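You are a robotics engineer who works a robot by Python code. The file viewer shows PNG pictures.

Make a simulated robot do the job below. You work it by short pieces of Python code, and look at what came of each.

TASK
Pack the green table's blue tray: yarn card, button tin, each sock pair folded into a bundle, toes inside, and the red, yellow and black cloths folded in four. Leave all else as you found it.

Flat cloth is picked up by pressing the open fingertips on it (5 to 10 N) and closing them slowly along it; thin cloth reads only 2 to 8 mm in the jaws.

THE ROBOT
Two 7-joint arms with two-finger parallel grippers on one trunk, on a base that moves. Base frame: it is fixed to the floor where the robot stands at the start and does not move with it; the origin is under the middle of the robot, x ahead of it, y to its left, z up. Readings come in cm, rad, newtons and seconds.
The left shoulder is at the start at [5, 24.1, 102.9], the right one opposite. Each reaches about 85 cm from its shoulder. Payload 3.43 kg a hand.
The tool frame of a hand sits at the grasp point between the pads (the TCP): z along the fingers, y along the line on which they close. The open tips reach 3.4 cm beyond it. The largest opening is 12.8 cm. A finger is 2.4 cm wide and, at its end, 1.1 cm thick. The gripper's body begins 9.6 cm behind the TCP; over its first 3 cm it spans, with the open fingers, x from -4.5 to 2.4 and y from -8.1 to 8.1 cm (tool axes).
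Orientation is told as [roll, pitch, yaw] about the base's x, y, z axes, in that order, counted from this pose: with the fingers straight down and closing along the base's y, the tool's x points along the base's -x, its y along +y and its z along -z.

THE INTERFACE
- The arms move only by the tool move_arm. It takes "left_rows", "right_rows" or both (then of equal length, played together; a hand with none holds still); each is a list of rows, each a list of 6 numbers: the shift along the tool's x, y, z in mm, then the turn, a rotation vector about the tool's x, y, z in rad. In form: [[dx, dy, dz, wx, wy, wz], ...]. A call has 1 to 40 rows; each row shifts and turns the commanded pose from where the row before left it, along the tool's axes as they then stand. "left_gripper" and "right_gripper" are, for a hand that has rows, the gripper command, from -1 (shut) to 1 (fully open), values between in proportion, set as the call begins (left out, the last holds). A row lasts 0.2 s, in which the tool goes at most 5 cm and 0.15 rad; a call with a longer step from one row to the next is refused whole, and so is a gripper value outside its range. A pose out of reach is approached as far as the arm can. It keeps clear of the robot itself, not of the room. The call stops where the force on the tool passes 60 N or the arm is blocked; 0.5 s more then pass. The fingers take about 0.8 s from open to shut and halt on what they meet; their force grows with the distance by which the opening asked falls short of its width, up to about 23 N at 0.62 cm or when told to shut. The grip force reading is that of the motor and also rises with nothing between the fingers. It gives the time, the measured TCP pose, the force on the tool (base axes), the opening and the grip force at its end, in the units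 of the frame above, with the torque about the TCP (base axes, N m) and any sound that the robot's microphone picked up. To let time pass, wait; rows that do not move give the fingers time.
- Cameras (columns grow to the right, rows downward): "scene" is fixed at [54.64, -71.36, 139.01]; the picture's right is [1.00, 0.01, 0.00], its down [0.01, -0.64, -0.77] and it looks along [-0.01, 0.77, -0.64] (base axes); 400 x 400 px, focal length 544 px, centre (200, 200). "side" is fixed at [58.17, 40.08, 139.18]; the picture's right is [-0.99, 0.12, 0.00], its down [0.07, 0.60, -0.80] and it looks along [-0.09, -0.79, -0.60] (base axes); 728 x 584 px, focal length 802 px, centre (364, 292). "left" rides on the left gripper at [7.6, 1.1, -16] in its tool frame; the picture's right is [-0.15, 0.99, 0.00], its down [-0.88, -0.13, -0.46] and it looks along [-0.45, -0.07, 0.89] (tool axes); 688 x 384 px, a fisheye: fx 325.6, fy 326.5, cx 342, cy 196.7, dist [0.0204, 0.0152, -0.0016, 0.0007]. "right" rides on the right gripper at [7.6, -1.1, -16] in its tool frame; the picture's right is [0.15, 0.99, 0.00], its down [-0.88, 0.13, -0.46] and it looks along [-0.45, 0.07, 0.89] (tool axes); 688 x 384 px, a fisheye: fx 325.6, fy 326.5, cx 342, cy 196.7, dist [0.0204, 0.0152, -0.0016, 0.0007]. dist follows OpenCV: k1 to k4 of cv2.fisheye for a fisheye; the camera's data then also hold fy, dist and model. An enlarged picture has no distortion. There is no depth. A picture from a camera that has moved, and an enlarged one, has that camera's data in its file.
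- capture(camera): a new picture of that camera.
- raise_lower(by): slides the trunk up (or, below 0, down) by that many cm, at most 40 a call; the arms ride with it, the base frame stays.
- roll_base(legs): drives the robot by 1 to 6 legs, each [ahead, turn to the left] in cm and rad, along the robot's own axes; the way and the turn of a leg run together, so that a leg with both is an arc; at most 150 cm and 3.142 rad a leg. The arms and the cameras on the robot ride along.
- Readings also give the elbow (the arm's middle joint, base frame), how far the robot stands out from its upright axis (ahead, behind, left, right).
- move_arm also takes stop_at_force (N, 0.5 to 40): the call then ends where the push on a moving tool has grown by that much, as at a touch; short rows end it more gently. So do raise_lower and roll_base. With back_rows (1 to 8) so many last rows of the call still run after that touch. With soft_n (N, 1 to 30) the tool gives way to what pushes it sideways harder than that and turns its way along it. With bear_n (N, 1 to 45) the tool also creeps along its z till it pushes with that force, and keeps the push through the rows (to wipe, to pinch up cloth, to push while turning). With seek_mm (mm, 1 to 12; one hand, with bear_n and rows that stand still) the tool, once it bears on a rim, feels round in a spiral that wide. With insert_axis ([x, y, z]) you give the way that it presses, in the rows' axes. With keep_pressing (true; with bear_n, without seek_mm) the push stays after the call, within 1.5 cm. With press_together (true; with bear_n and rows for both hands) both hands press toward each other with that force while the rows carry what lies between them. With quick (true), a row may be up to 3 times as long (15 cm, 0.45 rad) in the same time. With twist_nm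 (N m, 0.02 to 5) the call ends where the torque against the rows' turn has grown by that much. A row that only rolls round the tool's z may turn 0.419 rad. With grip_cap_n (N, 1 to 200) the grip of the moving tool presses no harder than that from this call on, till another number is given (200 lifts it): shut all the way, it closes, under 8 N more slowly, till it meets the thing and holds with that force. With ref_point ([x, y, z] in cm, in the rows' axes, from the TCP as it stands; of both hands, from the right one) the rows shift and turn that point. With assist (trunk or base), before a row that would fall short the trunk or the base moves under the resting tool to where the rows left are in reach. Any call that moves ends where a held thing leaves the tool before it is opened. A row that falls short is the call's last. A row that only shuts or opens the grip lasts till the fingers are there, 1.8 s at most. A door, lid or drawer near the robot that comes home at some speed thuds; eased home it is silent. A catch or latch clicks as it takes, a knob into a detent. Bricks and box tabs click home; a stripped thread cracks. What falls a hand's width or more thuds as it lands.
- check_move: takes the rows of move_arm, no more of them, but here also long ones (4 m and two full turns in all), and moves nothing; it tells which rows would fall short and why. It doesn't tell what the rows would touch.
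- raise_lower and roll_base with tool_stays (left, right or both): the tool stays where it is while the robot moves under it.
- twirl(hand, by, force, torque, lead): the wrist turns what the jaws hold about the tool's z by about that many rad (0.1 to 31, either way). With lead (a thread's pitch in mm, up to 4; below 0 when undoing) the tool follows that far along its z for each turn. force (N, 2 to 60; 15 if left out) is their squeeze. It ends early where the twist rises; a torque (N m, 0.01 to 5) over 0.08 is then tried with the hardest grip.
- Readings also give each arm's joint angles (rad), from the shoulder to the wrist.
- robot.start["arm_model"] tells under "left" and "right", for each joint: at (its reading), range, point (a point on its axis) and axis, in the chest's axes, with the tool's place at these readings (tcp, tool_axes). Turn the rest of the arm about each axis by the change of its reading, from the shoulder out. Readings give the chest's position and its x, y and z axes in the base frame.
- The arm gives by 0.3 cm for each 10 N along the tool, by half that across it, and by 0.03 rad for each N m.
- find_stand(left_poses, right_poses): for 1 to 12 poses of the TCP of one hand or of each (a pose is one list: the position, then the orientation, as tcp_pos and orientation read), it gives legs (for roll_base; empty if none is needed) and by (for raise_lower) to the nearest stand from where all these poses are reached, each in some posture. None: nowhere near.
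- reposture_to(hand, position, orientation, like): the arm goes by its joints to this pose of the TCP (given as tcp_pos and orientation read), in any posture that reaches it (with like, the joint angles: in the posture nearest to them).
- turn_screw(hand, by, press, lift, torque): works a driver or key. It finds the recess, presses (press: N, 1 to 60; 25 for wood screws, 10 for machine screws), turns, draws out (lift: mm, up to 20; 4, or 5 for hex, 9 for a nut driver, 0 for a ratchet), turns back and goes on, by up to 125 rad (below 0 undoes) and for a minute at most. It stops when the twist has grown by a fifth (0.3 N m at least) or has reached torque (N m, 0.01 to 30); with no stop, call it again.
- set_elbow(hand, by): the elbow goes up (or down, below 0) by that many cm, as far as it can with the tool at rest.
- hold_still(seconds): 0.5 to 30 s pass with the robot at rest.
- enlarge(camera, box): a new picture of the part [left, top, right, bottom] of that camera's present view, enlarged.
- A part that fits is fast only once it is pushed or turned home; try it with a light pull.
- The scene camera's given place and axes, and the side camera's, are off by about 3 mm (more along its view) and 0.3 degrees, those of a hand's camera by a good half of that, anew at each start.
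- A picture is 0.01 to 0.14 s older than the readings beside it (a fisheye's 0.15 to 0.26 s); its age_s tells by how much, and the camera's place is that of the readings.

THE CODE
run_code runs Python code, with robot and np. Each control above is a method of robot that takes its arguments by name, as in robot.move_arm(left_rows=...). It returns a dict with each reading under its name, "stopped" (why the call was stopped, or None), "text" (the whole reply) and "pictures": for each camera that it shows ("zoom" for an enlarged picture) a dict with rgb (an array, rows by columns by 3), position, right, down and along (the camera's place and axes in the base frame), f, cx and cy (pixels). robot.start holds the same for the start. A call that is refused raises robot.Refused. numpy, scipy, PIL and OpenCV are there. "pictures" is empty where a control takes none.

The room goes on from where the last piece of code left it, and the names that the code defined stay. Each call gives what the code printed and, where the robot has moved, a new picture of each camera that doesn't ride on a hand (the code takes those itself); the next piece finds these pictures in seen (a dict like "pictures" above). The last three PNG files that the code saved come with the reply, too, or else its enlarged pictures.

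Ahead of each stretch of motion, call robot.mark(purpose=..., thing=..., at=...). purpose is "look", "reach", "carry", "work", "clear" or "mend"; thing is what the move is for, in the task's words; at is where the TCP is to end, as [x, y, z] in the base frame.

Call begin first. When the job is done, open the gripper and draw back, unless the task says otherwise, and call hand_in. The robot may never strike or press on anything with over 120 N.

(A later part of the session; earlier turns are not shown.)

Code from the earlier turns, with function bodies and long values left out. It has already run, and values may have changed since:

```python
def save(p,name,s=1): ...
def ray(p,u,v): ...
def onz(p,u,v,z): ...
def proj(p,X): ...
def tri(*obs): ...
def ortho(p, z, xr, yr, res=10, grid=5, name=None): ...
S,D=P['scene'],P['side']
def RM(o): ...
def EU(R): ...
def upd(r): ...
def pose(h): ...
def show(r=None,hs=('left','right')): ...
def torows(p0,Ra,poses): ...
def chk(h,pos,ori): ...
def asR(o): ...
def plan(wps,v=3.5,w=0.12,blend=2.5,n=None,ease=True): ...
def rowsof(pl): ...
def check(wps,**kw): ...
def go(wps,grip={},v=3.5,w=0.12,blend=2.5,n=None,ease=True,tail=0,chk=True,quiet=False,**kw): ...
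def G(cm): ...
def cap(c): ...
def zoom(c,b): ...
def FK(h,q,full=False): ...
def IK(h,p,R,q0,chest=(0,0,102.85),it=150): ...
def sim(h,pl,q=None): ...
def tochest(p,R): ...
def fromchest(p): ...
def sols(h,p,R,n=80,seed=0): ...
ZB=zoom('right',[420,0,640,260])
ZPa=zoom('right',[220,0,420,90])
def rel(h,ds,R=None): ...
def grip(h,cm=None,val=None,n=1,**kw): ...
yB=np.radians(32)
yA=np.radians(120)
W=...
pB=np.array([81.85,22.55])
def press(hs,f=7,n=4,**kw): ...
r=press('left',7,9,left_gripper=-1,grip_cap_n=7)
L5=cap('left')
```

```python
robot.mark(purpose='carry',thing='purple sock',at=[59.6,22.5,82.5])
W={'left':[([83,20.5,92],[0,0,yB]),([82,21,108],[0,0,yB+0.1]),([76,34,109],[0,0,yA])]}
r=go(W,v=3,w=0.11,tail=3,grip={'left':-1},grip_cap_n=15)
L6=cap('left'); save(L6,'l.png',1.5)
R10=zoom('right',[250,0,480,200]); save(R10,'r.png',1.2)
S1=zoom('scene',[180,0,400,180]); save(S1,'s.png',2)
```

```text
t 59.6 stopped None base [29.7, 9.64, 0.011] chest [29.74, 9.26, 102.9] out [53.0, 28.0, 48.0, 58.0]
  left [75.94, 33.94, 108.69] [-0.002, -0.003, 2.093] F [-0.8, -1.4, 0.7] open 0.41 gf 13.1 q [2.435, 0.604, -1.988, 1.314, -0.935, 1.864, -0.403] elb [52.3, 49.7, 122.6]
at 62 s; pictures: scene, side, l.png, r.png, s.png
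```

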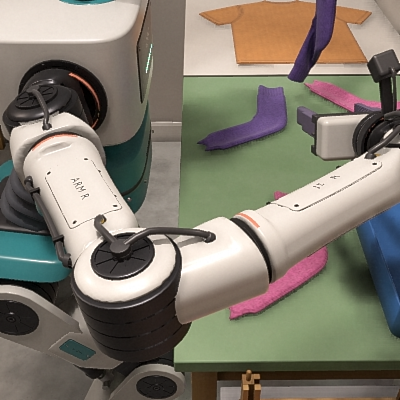

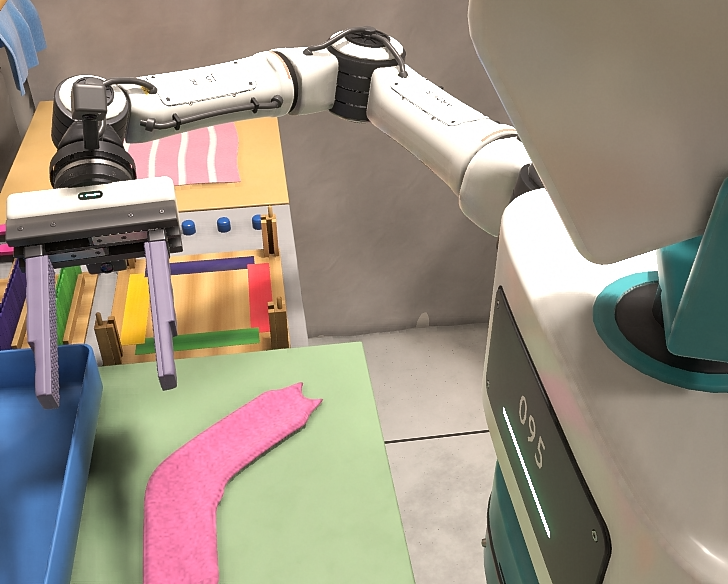

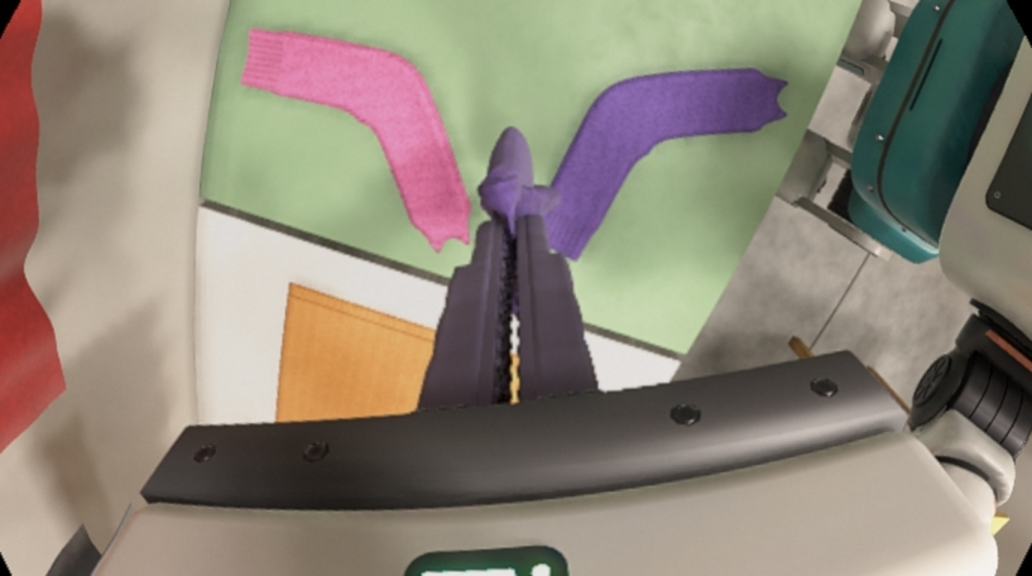

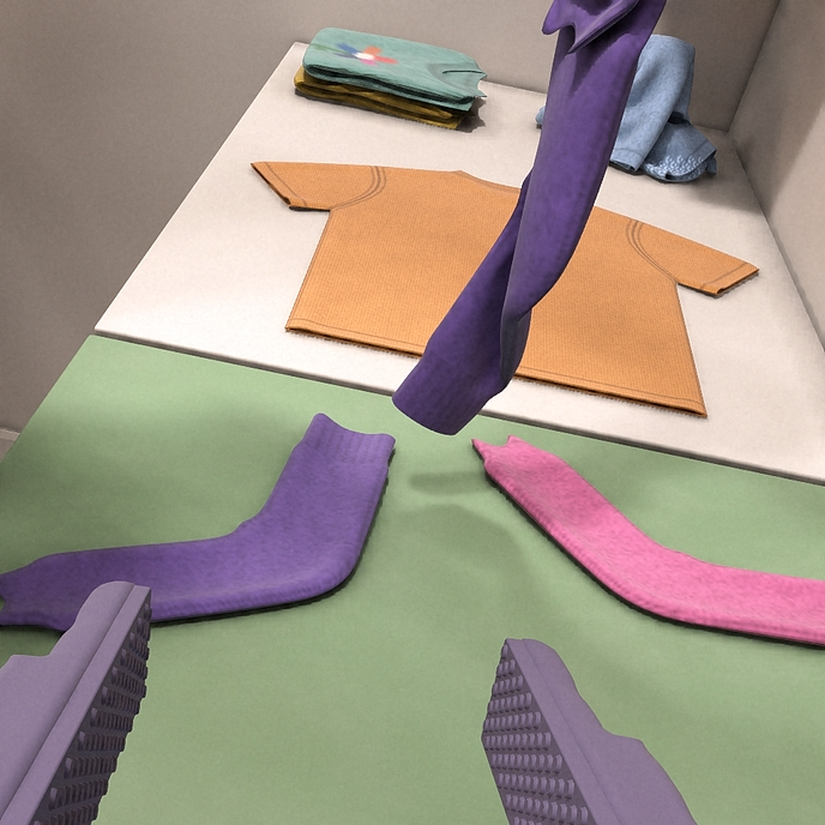

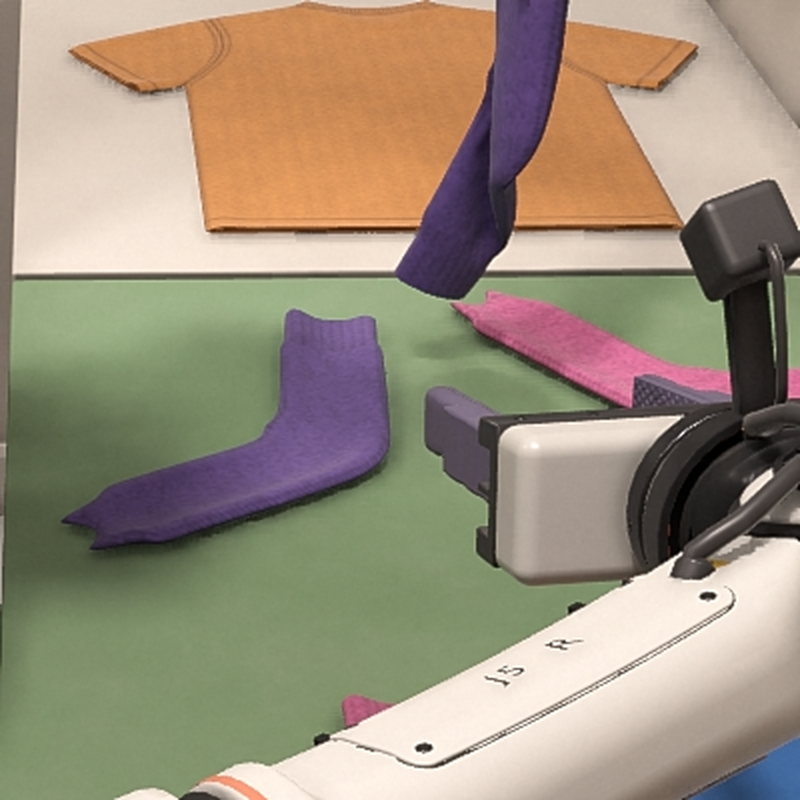

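```python
print(tri((R10,392/1.2,402/1.2),(S1,396/2,273/2)))
print(tri((R10,455/1.2,434/1.2),(S1,455/2,297/2)))
print('heel',tri((R10,530/1.2,308/1.2),(S1,508/2,178/2)))
print('heel2',tri((R10,510/1.2,380/1.2),(S1,511/2,232/2)))
print('inner',tri((R10,524/1.2,185/1.2),(S1,494/2,65/2)))
print(L6['position'])
save(zoom('left',[290,60,400,170]),'l.png',1.2)
ortho(zoom('left',[330,20,560,200]),78.6,(48,82),(10,50),res=20,name='o1.png')
```

```text
(array([70.92, 26.23, 90.11]), [0.18, 0.18])
(array([74.23, 26.33, 88.91]), [0.04, 0.04])
heel (array([75.96, 25.58, 95.86]), [0.13, 0.13])
heel2 (array([75.61, 21.33, 94.74]), [0.26, 0.26])
inner (array([74.85, 29.07, 99.88]), [0.75, 0.75])
[ 78.7   26.81 124.56]
at 63 s; pictures: l.png, o1.png
```

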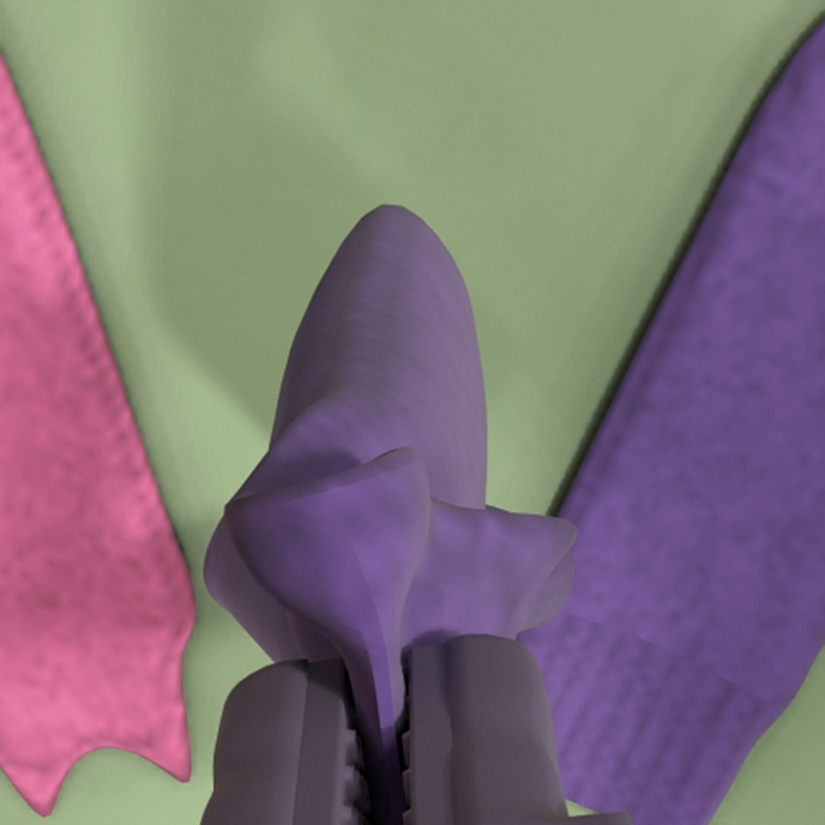

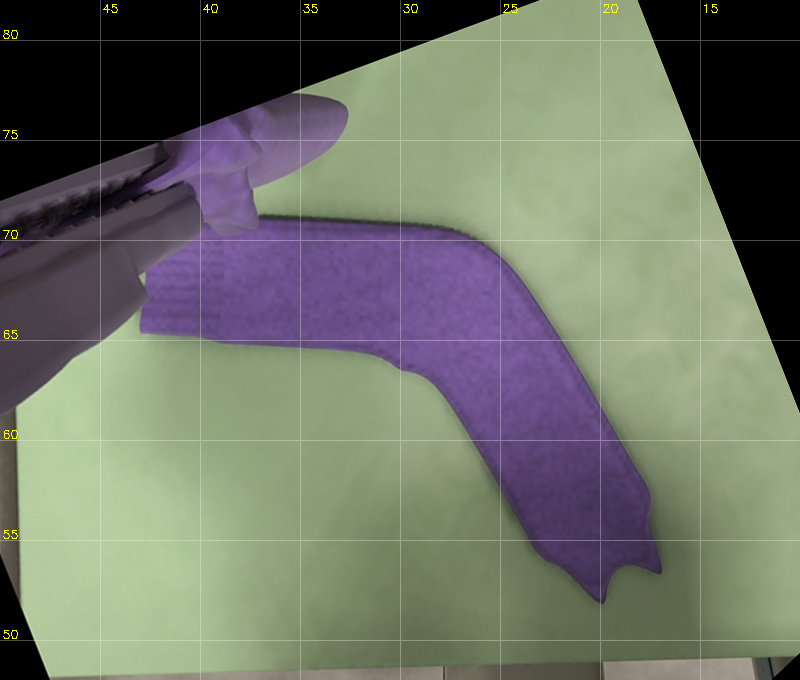

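```python
W={'left':[([72.6,42.8,107],[0,0,yA]),([72.2,41.2,104.3],[0,0,yA]),([71,36,100.2],[0,0,yA]),([69.4,31.5,95.3],[0,0,yA])]}
r=go(W,v=1.4,blend=1.0)
L6=cap('left'); save(L6,'l.png',1.5)
R10=zoom('right',[220,20,420,200]); save(R10,'r.png',1.2)
S1=zoom('scene',[180,30,330,180]); save(S1,'s.png',2)
```

```text
t 67.8 stopped None base [29.7, 9.64, 0.011] chest [29.74, 9.25, 102.91] out [50.0, 28.0, 52.0, 58.0]
  left [69.41, 31.5, 95.31] [-0.002, 0.002, 2.091] F [-1.0, 0.0, 0.5] open 0.41 gf 12.7 q [2.395, 0.815, -2.065, 1.916, -1.021, 1.538, -0.103] elb [50.4, 54.9, 118.8]
at 68 s; pictures: scene, side, l.png, r.png, s.png
```

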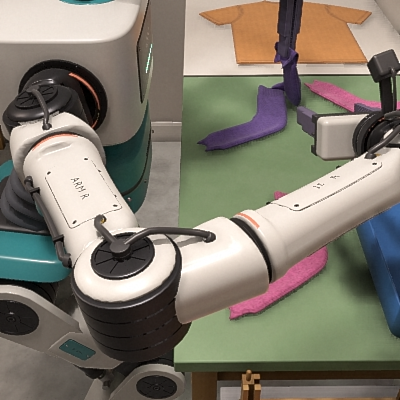

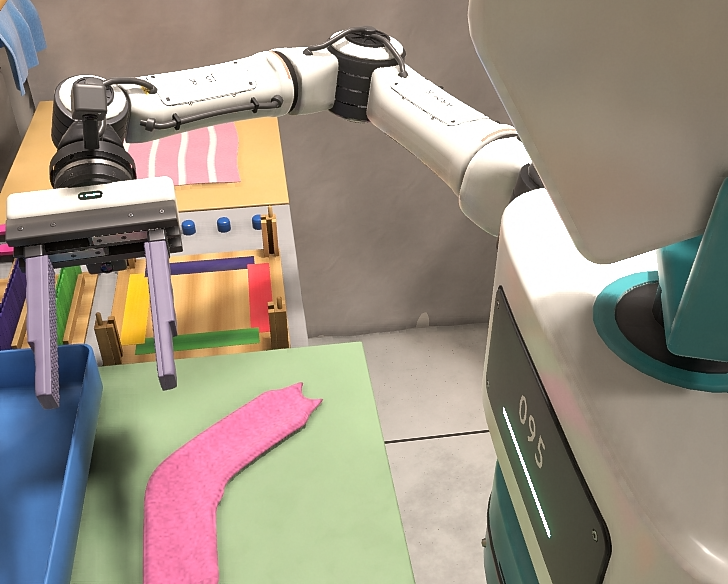

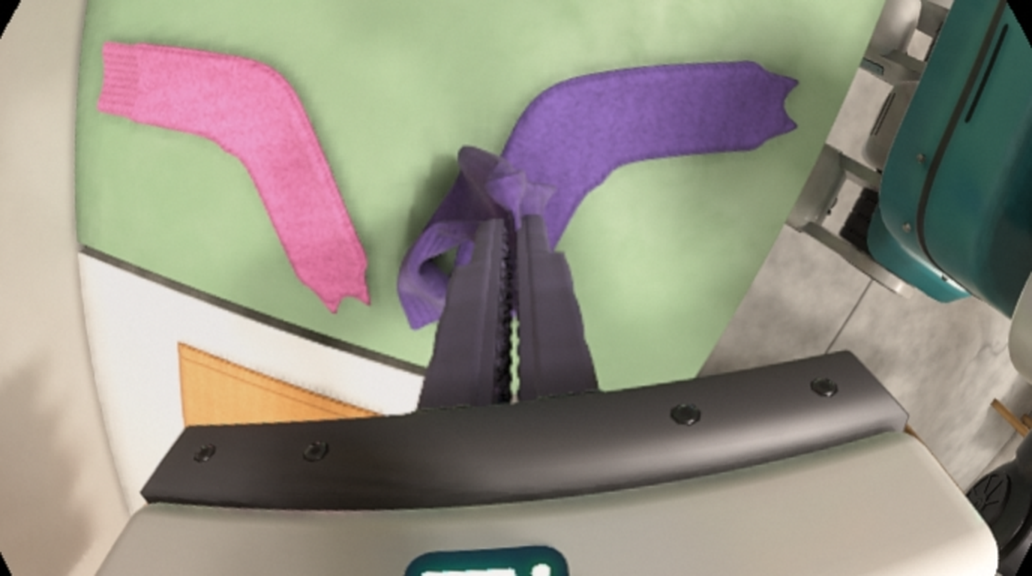

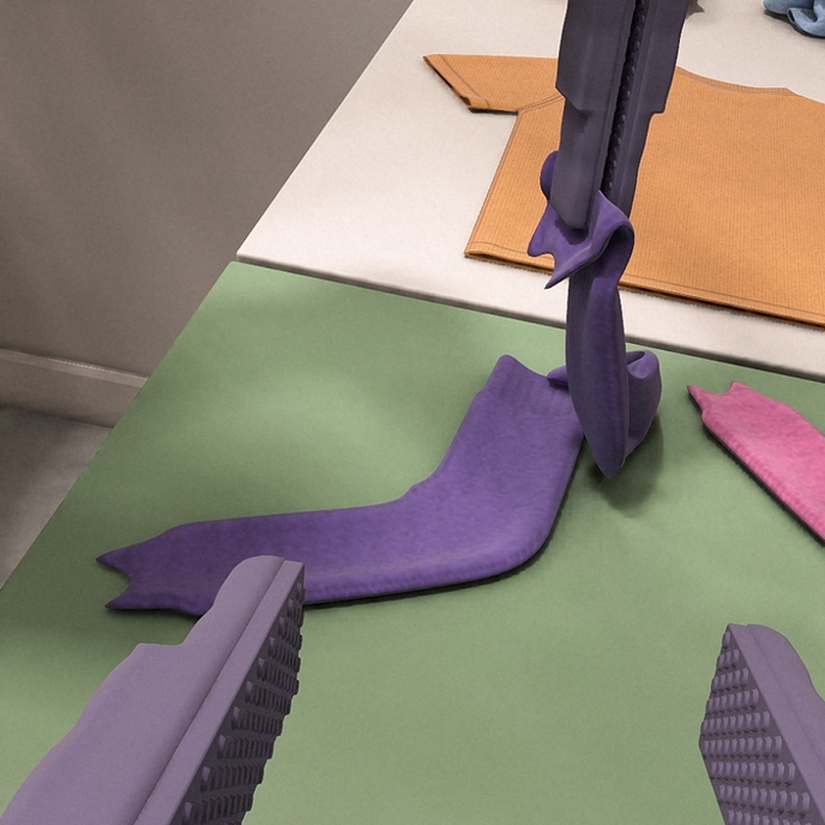

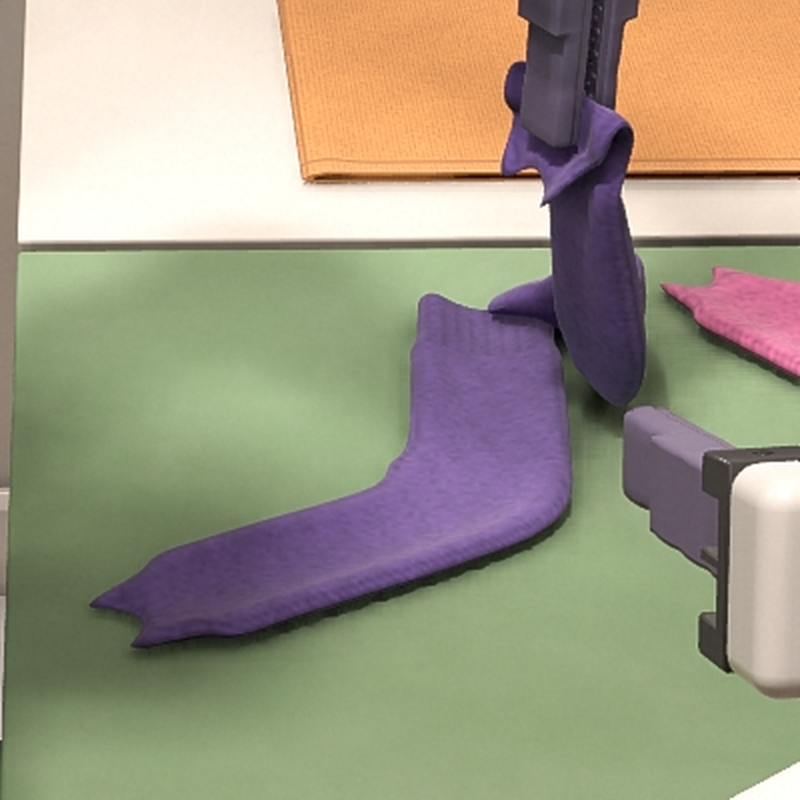

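```python
robot.mark(purpose='mend',thing='purple sock',at=[74.8,44.4,106.5])
y2=np.radians(147)
W={'left':[([72.5,39,103],[0,0,yA+0.1]),([74.8,44.4,107],[0,0,y2])]}
r=go(W,v=2.2,w=0.08,tail=2)
L6=cap('left'); save(L6,'l.png',1.5)
R10=zoom('right',[240,0,440,170]); save(R10,'r.png',1.2)
S1=zoom('scene',[200,0,350,150]); save(S1,'s.png',2)
```

```text
t 70.8 stopped None base [29.7, 9.64, 0.011] chest [29.74, 9.26, 102.86] out [53.0, 28.0, 53.0, 58.0]
  left [74.78, 44.38, 106.99] [-0.002, 0.003, 2.569] F [-1.9, -1.0, 0.9] open 0.41 gf 12.6 q [2.506, 0.82, -2.11, 1.358, -1.026, 1.885, -0.126] elb [48.5, 55.0, 120.3]
at 73 s; pictures: scene, side, l.png, r.png, s.png
```

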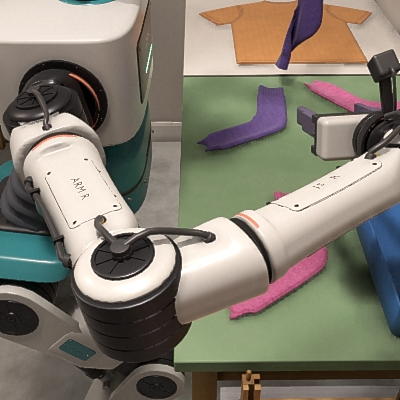

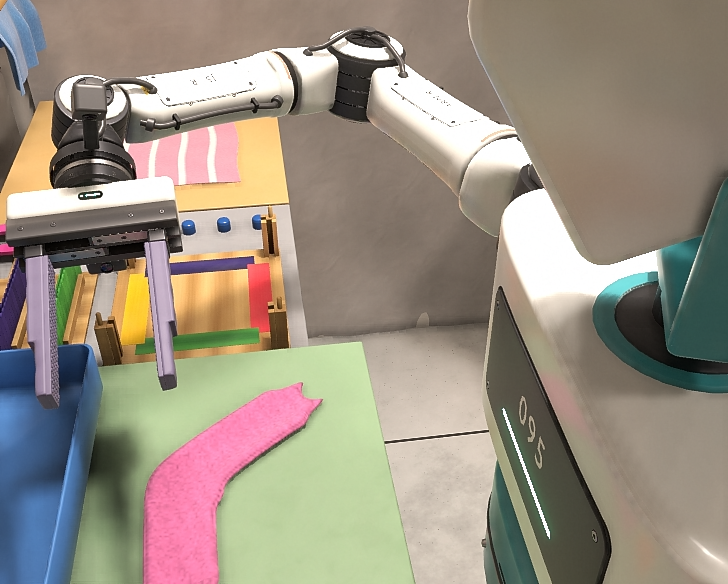

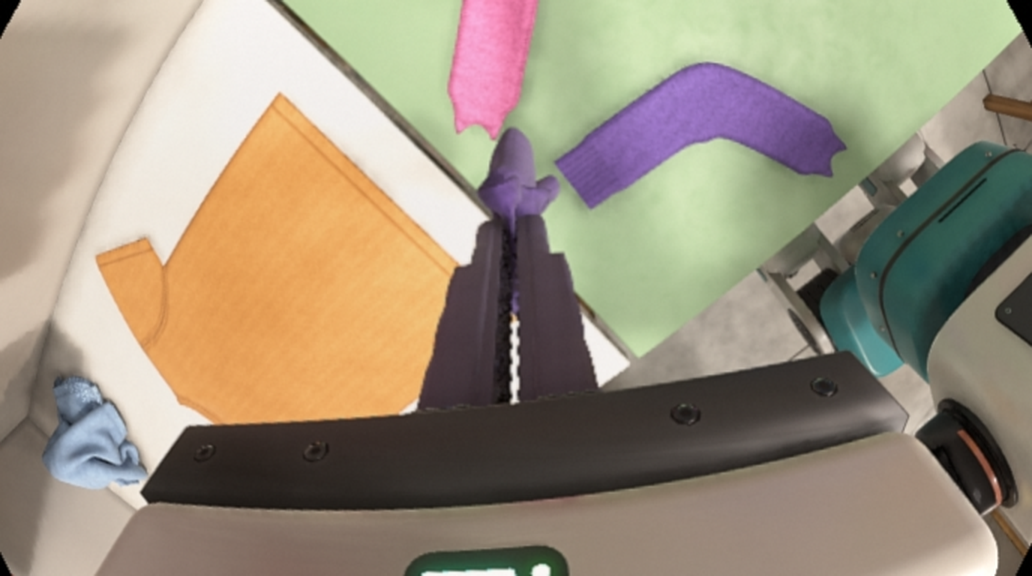

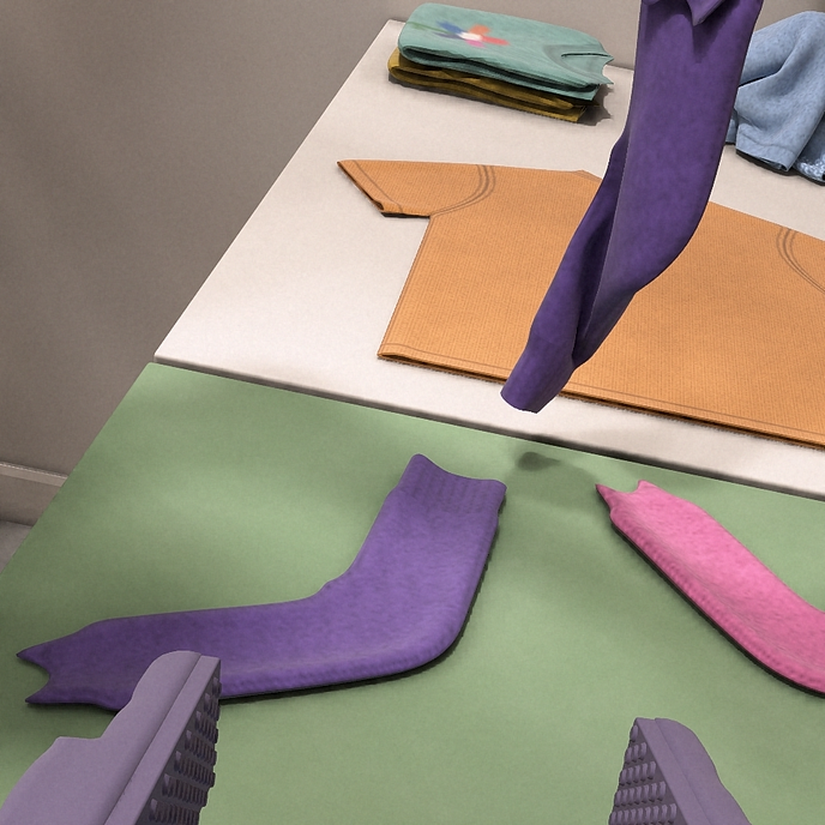

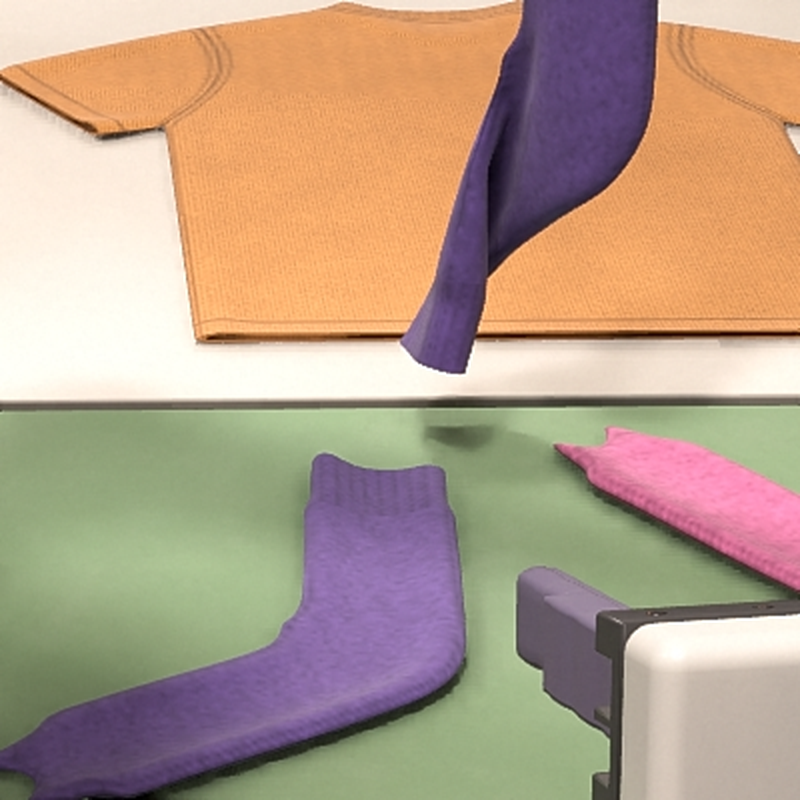

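```python
def ony(p,u,v,y):
    o,d=ray(p,u,v); return o+d*(y-o[1])/d[1]
for y in (42,44,46,48):
    print(y,ony(S1,402/2,342/2,y),ony(S1,466/2,373/2,y),ony(R10,501/1.2,396/1.2,y),ony(R10,537/1.2,411/1.2,y))
print('shadow',onz(S1,460/2,437/2,78),onz(R10,535/1.2,461/1.2,78))
zz=zoom('left',[300,130,390,240]); save(zz,'l.png',1.2)
o,d=ray(L6,515/1.5,305/1.5)
for z in (83,85,87): print(o+d*(z-o[2])/d[2])
```

```text
42 [70.23 42.   85.09] [73.05 42.   83.69] [69.91 42.   84.23] [71.97 42.   83.85]
44 [70.51 44.   84.13] [73.38 44.   82.72] [69.83 44.   83.28] [71.96 44.   82.89]
46 [70.78 46.   83.18] [73.7  46.   81.74] [69.76 46.   82.32] [71.95 46.   81.92]
48 [71.06 48.   82.23] [74.03 48.   80.77] [69.68 48.   81.37] [71.94 48.   80.96]
shadow [73.96 47.3  78.  ] [72.49 47.75 78.  ]
[64.37 53.42 83.  ]
[65.17 52.72 85.  ]
[65.98 52.02 87.  ]
at 73 s; pictures: l.png
```

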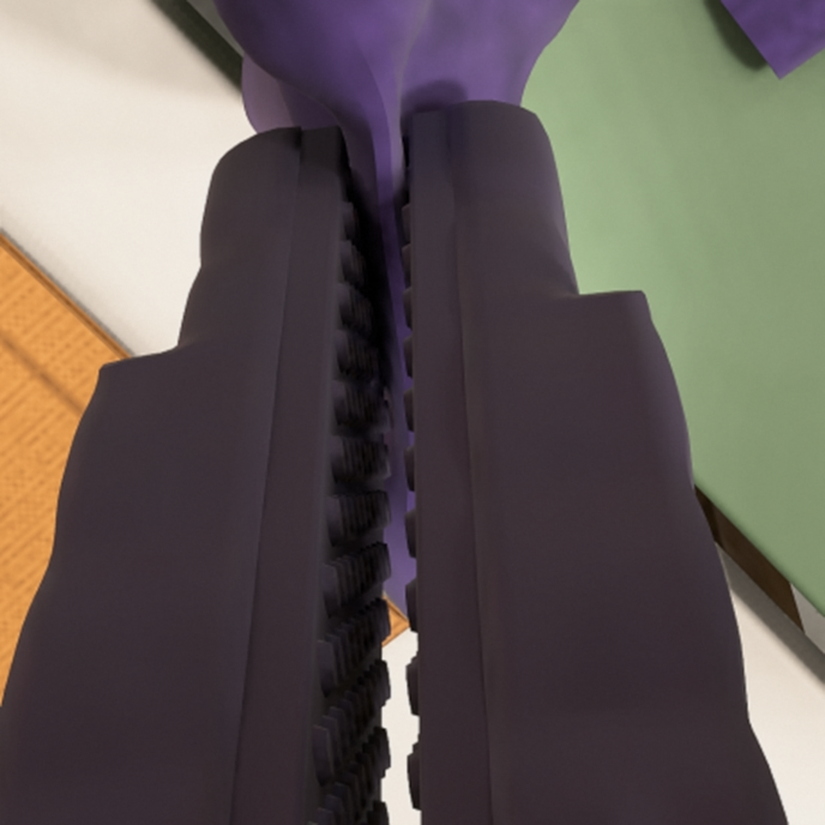

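```python
y3=np.radians(62)
W={'left':[([69.2,43.2,105.5],[0,0,y3])]}
r=go(W,v=2.2,w=0.11,tail=2)
R10=zoom('right',[220,0,420,170]); save(R10,'r.png',1.2)
S1=zoom('scene',[200,0,350,150]); save(S1,'s.png',2)
L6=cap('left'); save(L6,'l.png',1.5)
```

```text
t 76.4 stopped None base [29.7, 9.64, 0.011] chest [29.74, 9.26, 102.97] out [50.0, 28.0, 56.0, 58.0]
  left [69.18, 43.21, 105.54] [0.003, 0.002, 1.084] F [-0.6, -1.0, 0.6] open 0.41 gf 13.0 q [2.473, 0.995, -1.923, 1.641, -1.058, 1.957, -1.407] elb [46.4, 58.5, 117.0]
at 78 s; pictures: scene, side, r.png, s.png, l.png
```

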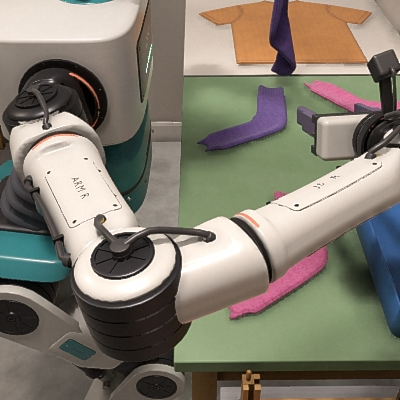

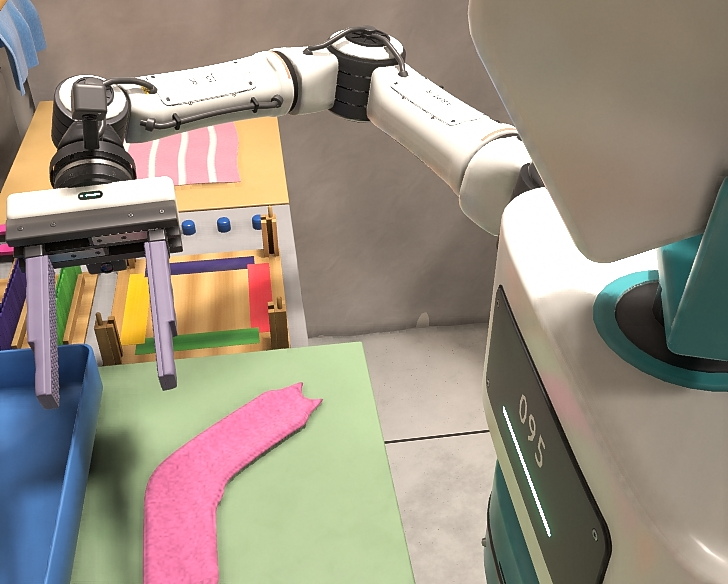

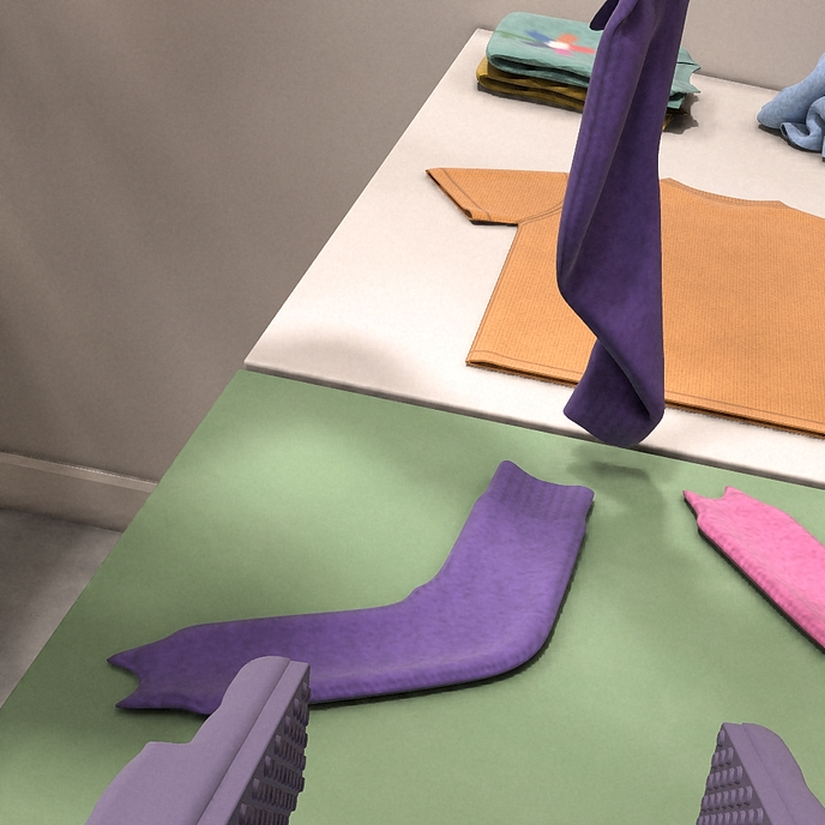

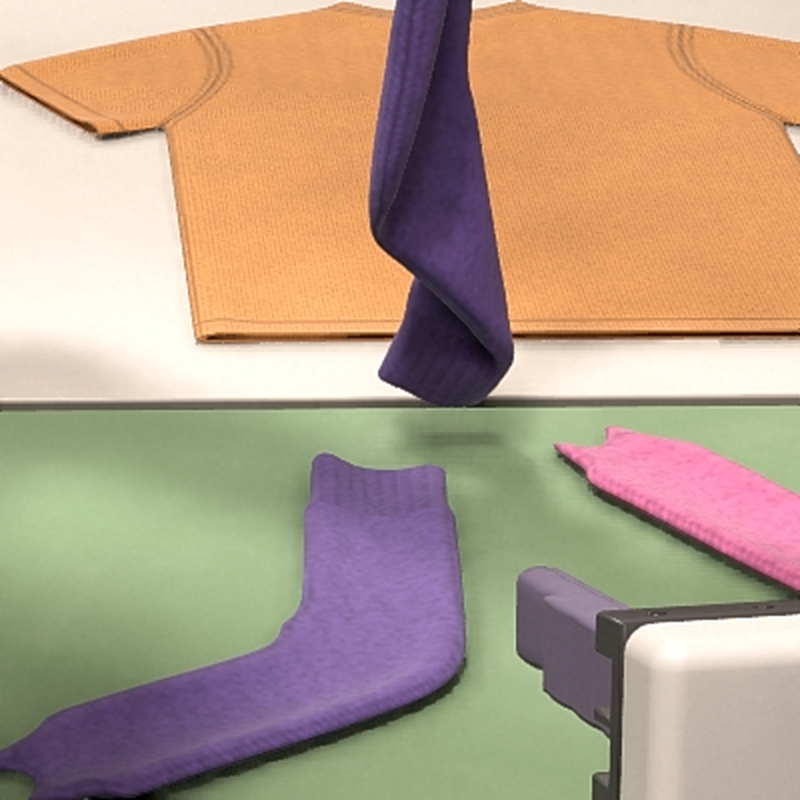

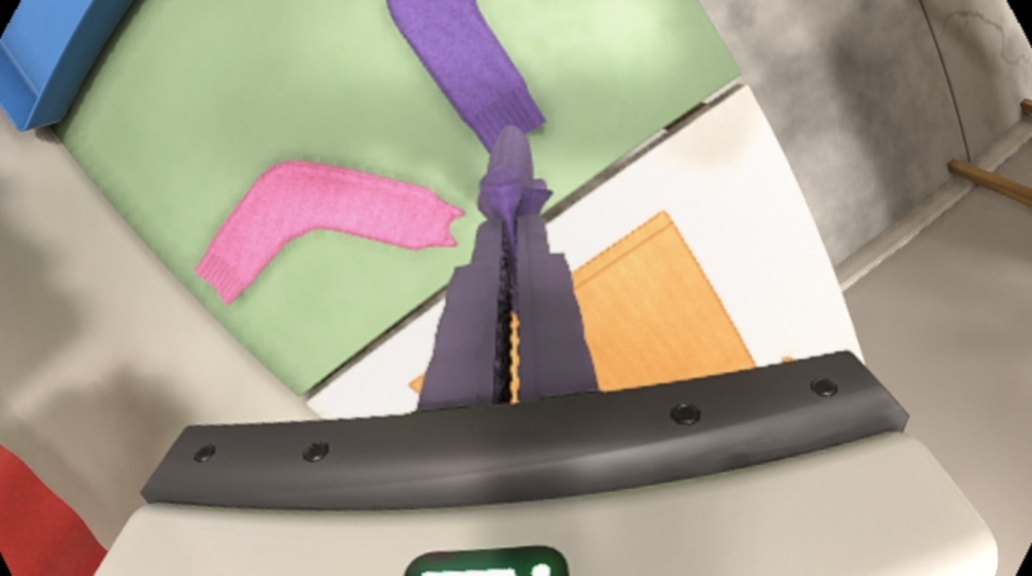

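```python
robot.mark(purpose='carry',thing='purple sock',at=[59.6,22.6,82.6])
d=np.radians
W={'left':[([68.6,42.5,103],[0,0,y3]),([68.0,37,100.3],[0,0,d(75)]),([67,32,96],[0,0,d(100)]),([65.3,28.5,92],[0,0,d(120)])]}
r=go(W,v=1.3,w=0.09,blend=1.0)
R10=zoom('right',[220,20,420,200]); save(R10,'r.png',1.2)
S1=zoom('scene',[180,30,330,180]); save(S1,'s.png',2)
L6=cap('left'); save(L6,'l.png',1.5)
```

```text
t 81.8 stopped None base [29.7, 9.64, 0.011] chest [29.75, 9.24, 102.87] out [50.0, 28.0, 52.0, 58.0]
  left [65.33, 28.44, 91.97] [0.003, -0.002, 2.093] F [-0.8, 0.1, 0.8] open 0.41 gf 13.3 q [2.4, 0.794, -2.082, 2.105, -1.026, 1.419, 0.061] elb [50.7, 54.4, 119.1]
at 82 s; pictures: scene, side, r.png, s.png, l.png
```

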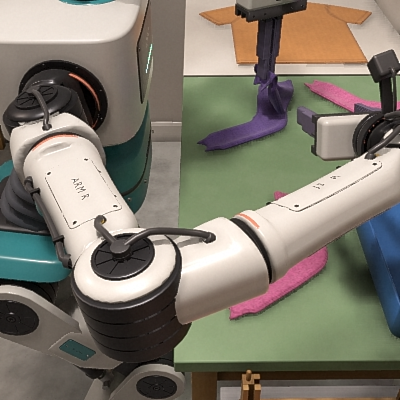

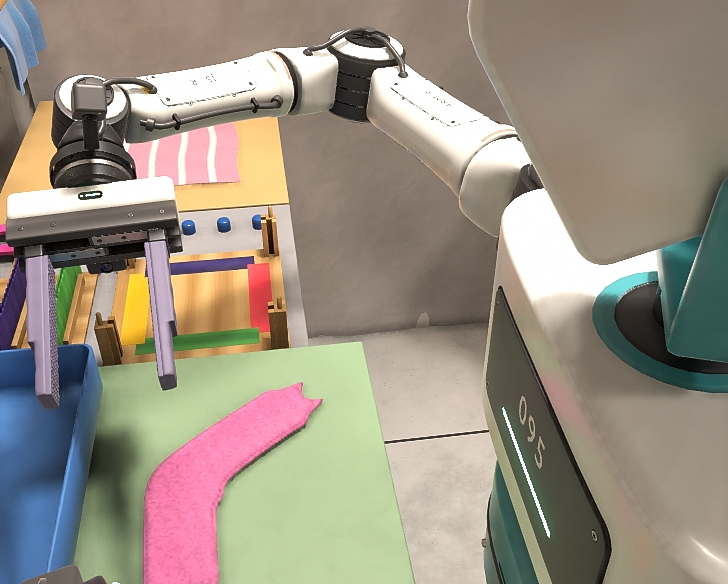

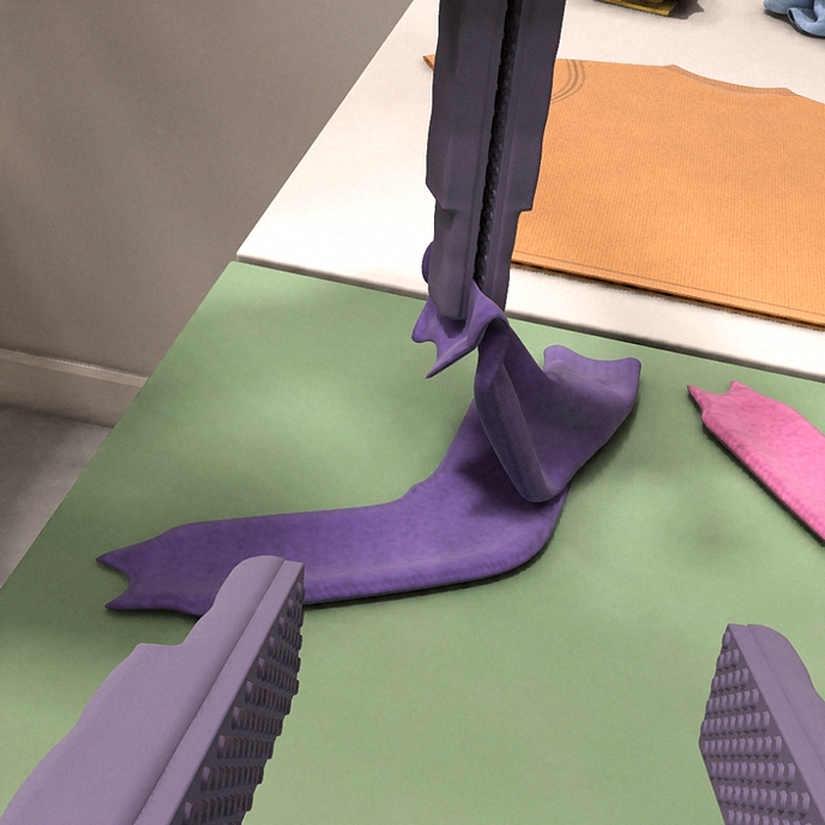

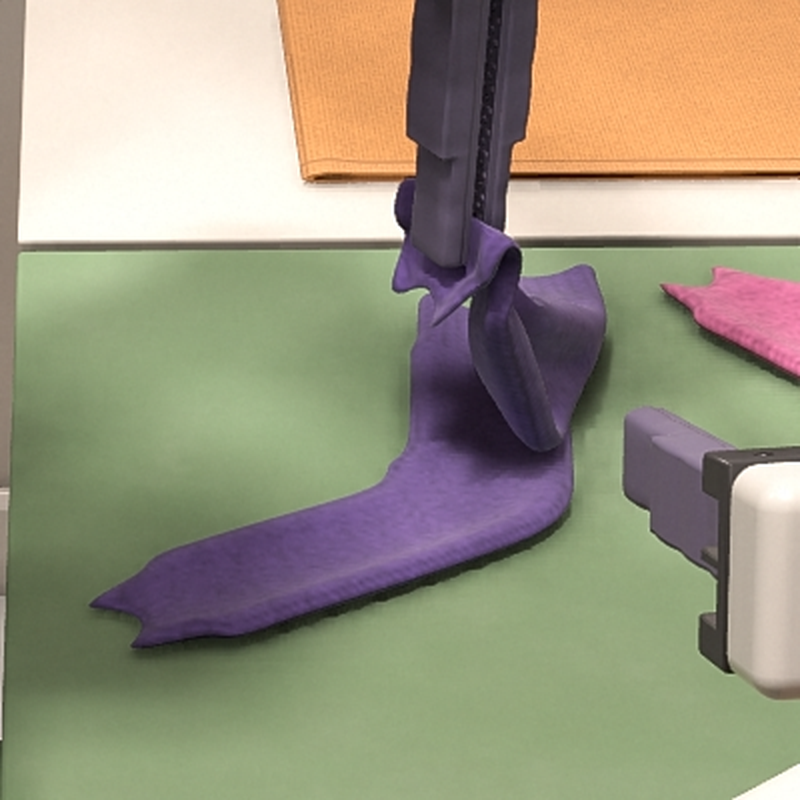

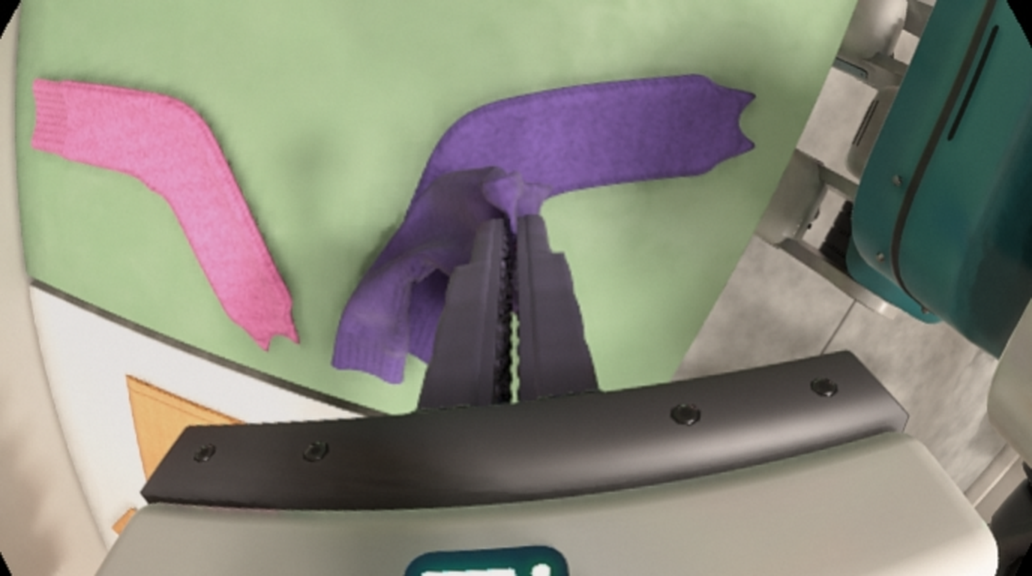

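```python
W={'left':[([61.8,25.6,89],[0,0,d(120)]),([59.8,23.2,85.5],[0,0,d(120)]),([59.3,22.6,83.2],[0,0,d(120)])]}
r=go(W,v=1.3,w=0.09,blend=1.0)
R10=zoom('right',[200,40,400,200]); save(R10,'r.png',1.2)
S1=zoom('scene',[180,30,330,180]); save(S1,'s.png',2)
L6=cap('left'); save(L6,'l.png',1.5)
```

```text
t 84.4 stopped None base [29.7, 9.64, 0.011] chest [29.74, 9.25, 102.88] out [50.0, 28.0, 47.0, 58.0]
  left [59.26, 22.65, 83.21] [0.004, -0.002, 2.091] F [-0.9, -0.4, 1.2] open 0.41 gf 12.9 q [2.297, 0.592, -2.145, 2.347, -1.19, 1.098, 0.429] elb [55.1, 49.5, 119.8]
at 84 s; pictures: scene, side, r.png, s.png, l.png
```

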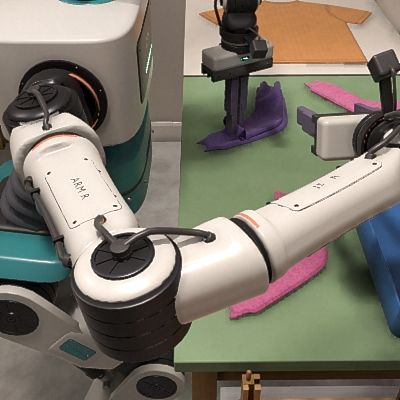

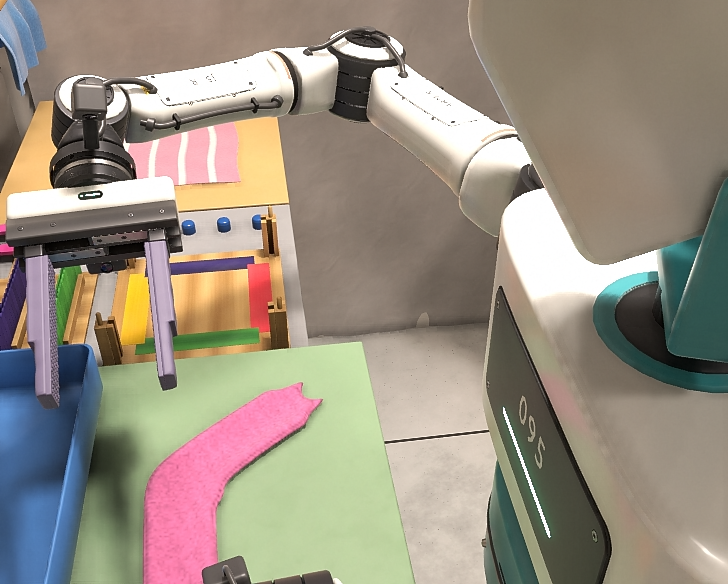

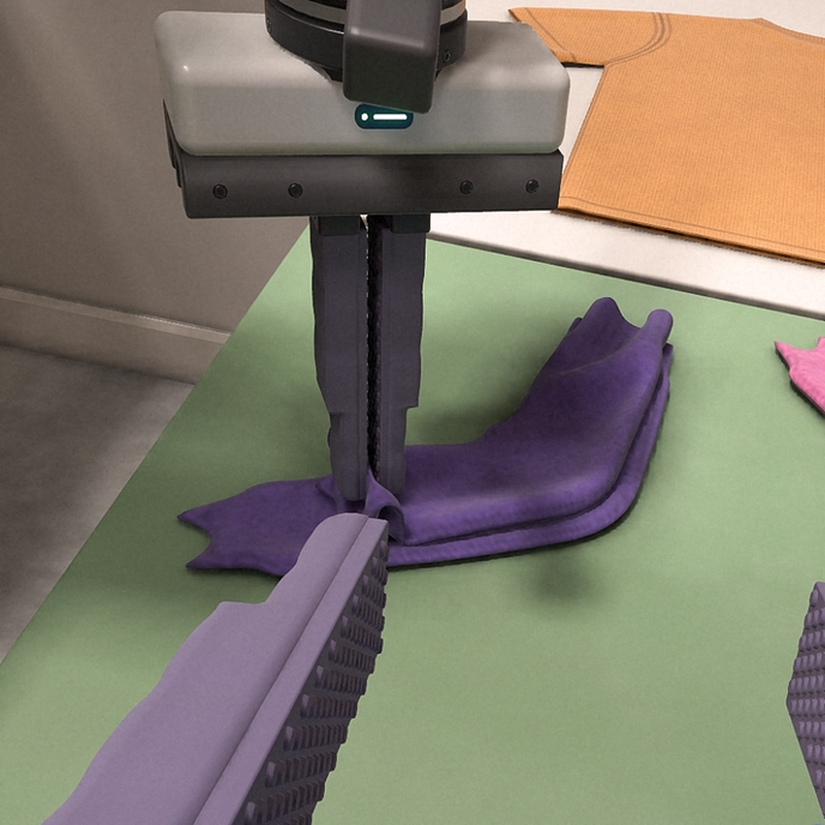

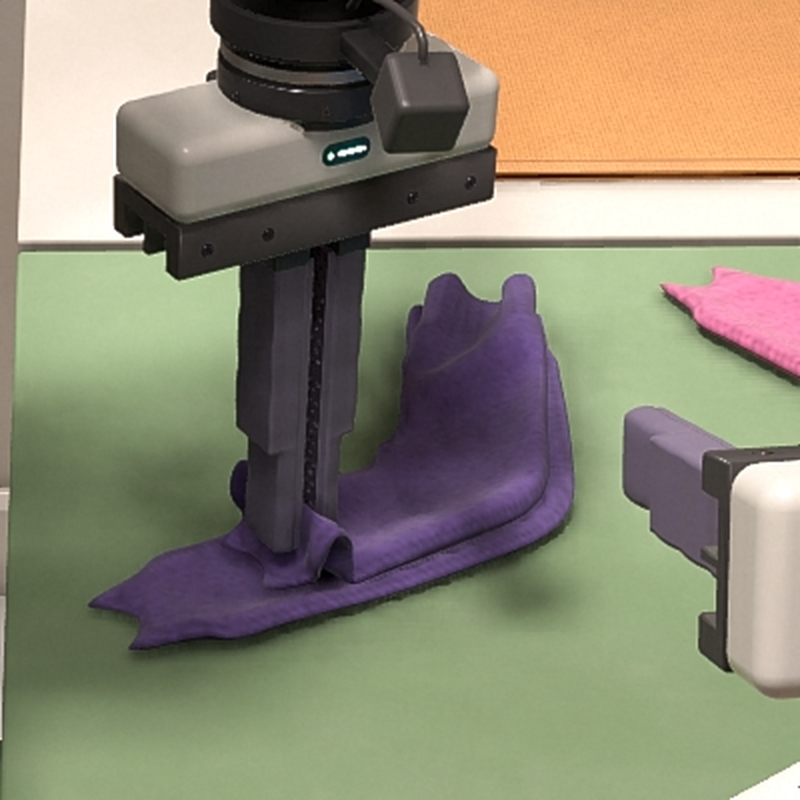

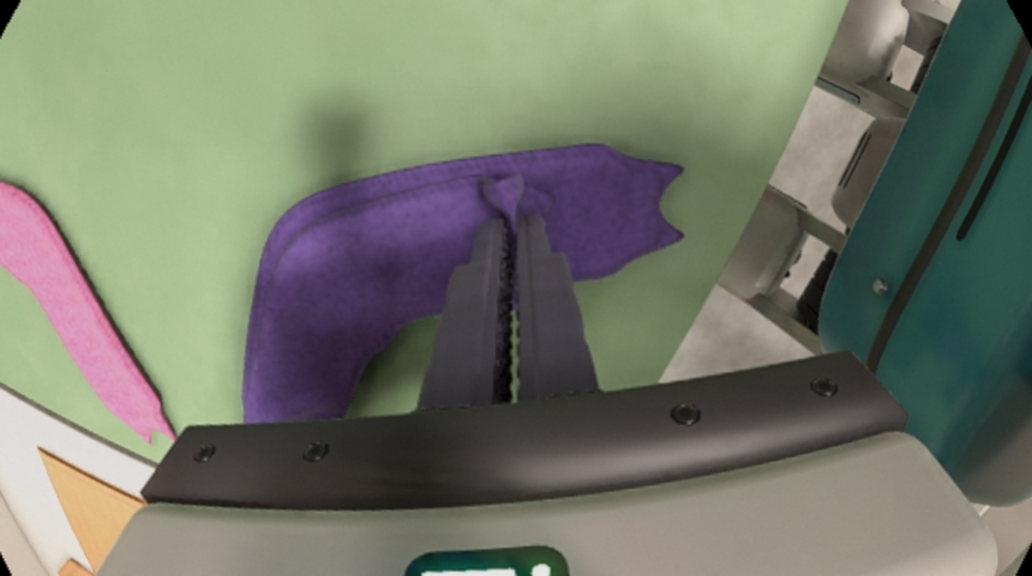

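```python
uA=np.array([-0.866,-0.5,0]); oA=[0,0,d(120)]
p0=np.array([59.6,22.0,82.1])
r=go({'left':[(p0,oA)]},v=0.7)
robot.mark(purpose='clear',thing='purple sock',at=[float(x) for x in p0+uA*3+[0,0,3]])
r=upd(robot.move_arm(left_rows=rel('left',[uA*1.3,uA*1.3,[0,0,0.4],[0,0,1.2],[0,0,1.2]]),left_gripper=G(5.6),grip_cap_n=200)); show(r,['left'])
R10=zoom('right',[200,40,400,200]); save(R10,'r.png',1.2)
S1=zoom('scene',[180,30,330,180]); save(S1,'s.png',2)
L6=cap('left'); save(L6,'l.png',1.5)
```

```text
t 85.6 stopped None base [29.7, 9.64, 0.011] chest [29.74, 9.25, 102.88] out [50.0, 28.0, 46.0, 58.0]
  left [59.58, 21.97, 82.11] [-0.004, 0.003, 2.1] F [-1.2, -1.5, 1.8] open 0.41 gf 12.3 q [2.271, 0.555, -2.157, 2.339, -1.232, 1.066, 0.473] elb [56.0, 48.5, 119.6]
t 87.3 stopped None base [29.7, 9.64, 0.011] chest [29.74, 9.26, 102.88] out [50.0, 28.0, 45.0, 58.0]
  left [57.32, 20.73, 84.92] [-0.005, 0.003, 2.1] F [-0.5, -0.6, 0.0] open 5.58 gf 0.1 q [2.327, 0.541, -2.056, 2.377, -1.133, 1.112, 0.524] elb [55.1, 48.0, 121.0]
at 87 s; pictures: scene, side, r.png, s.png, l.png
```

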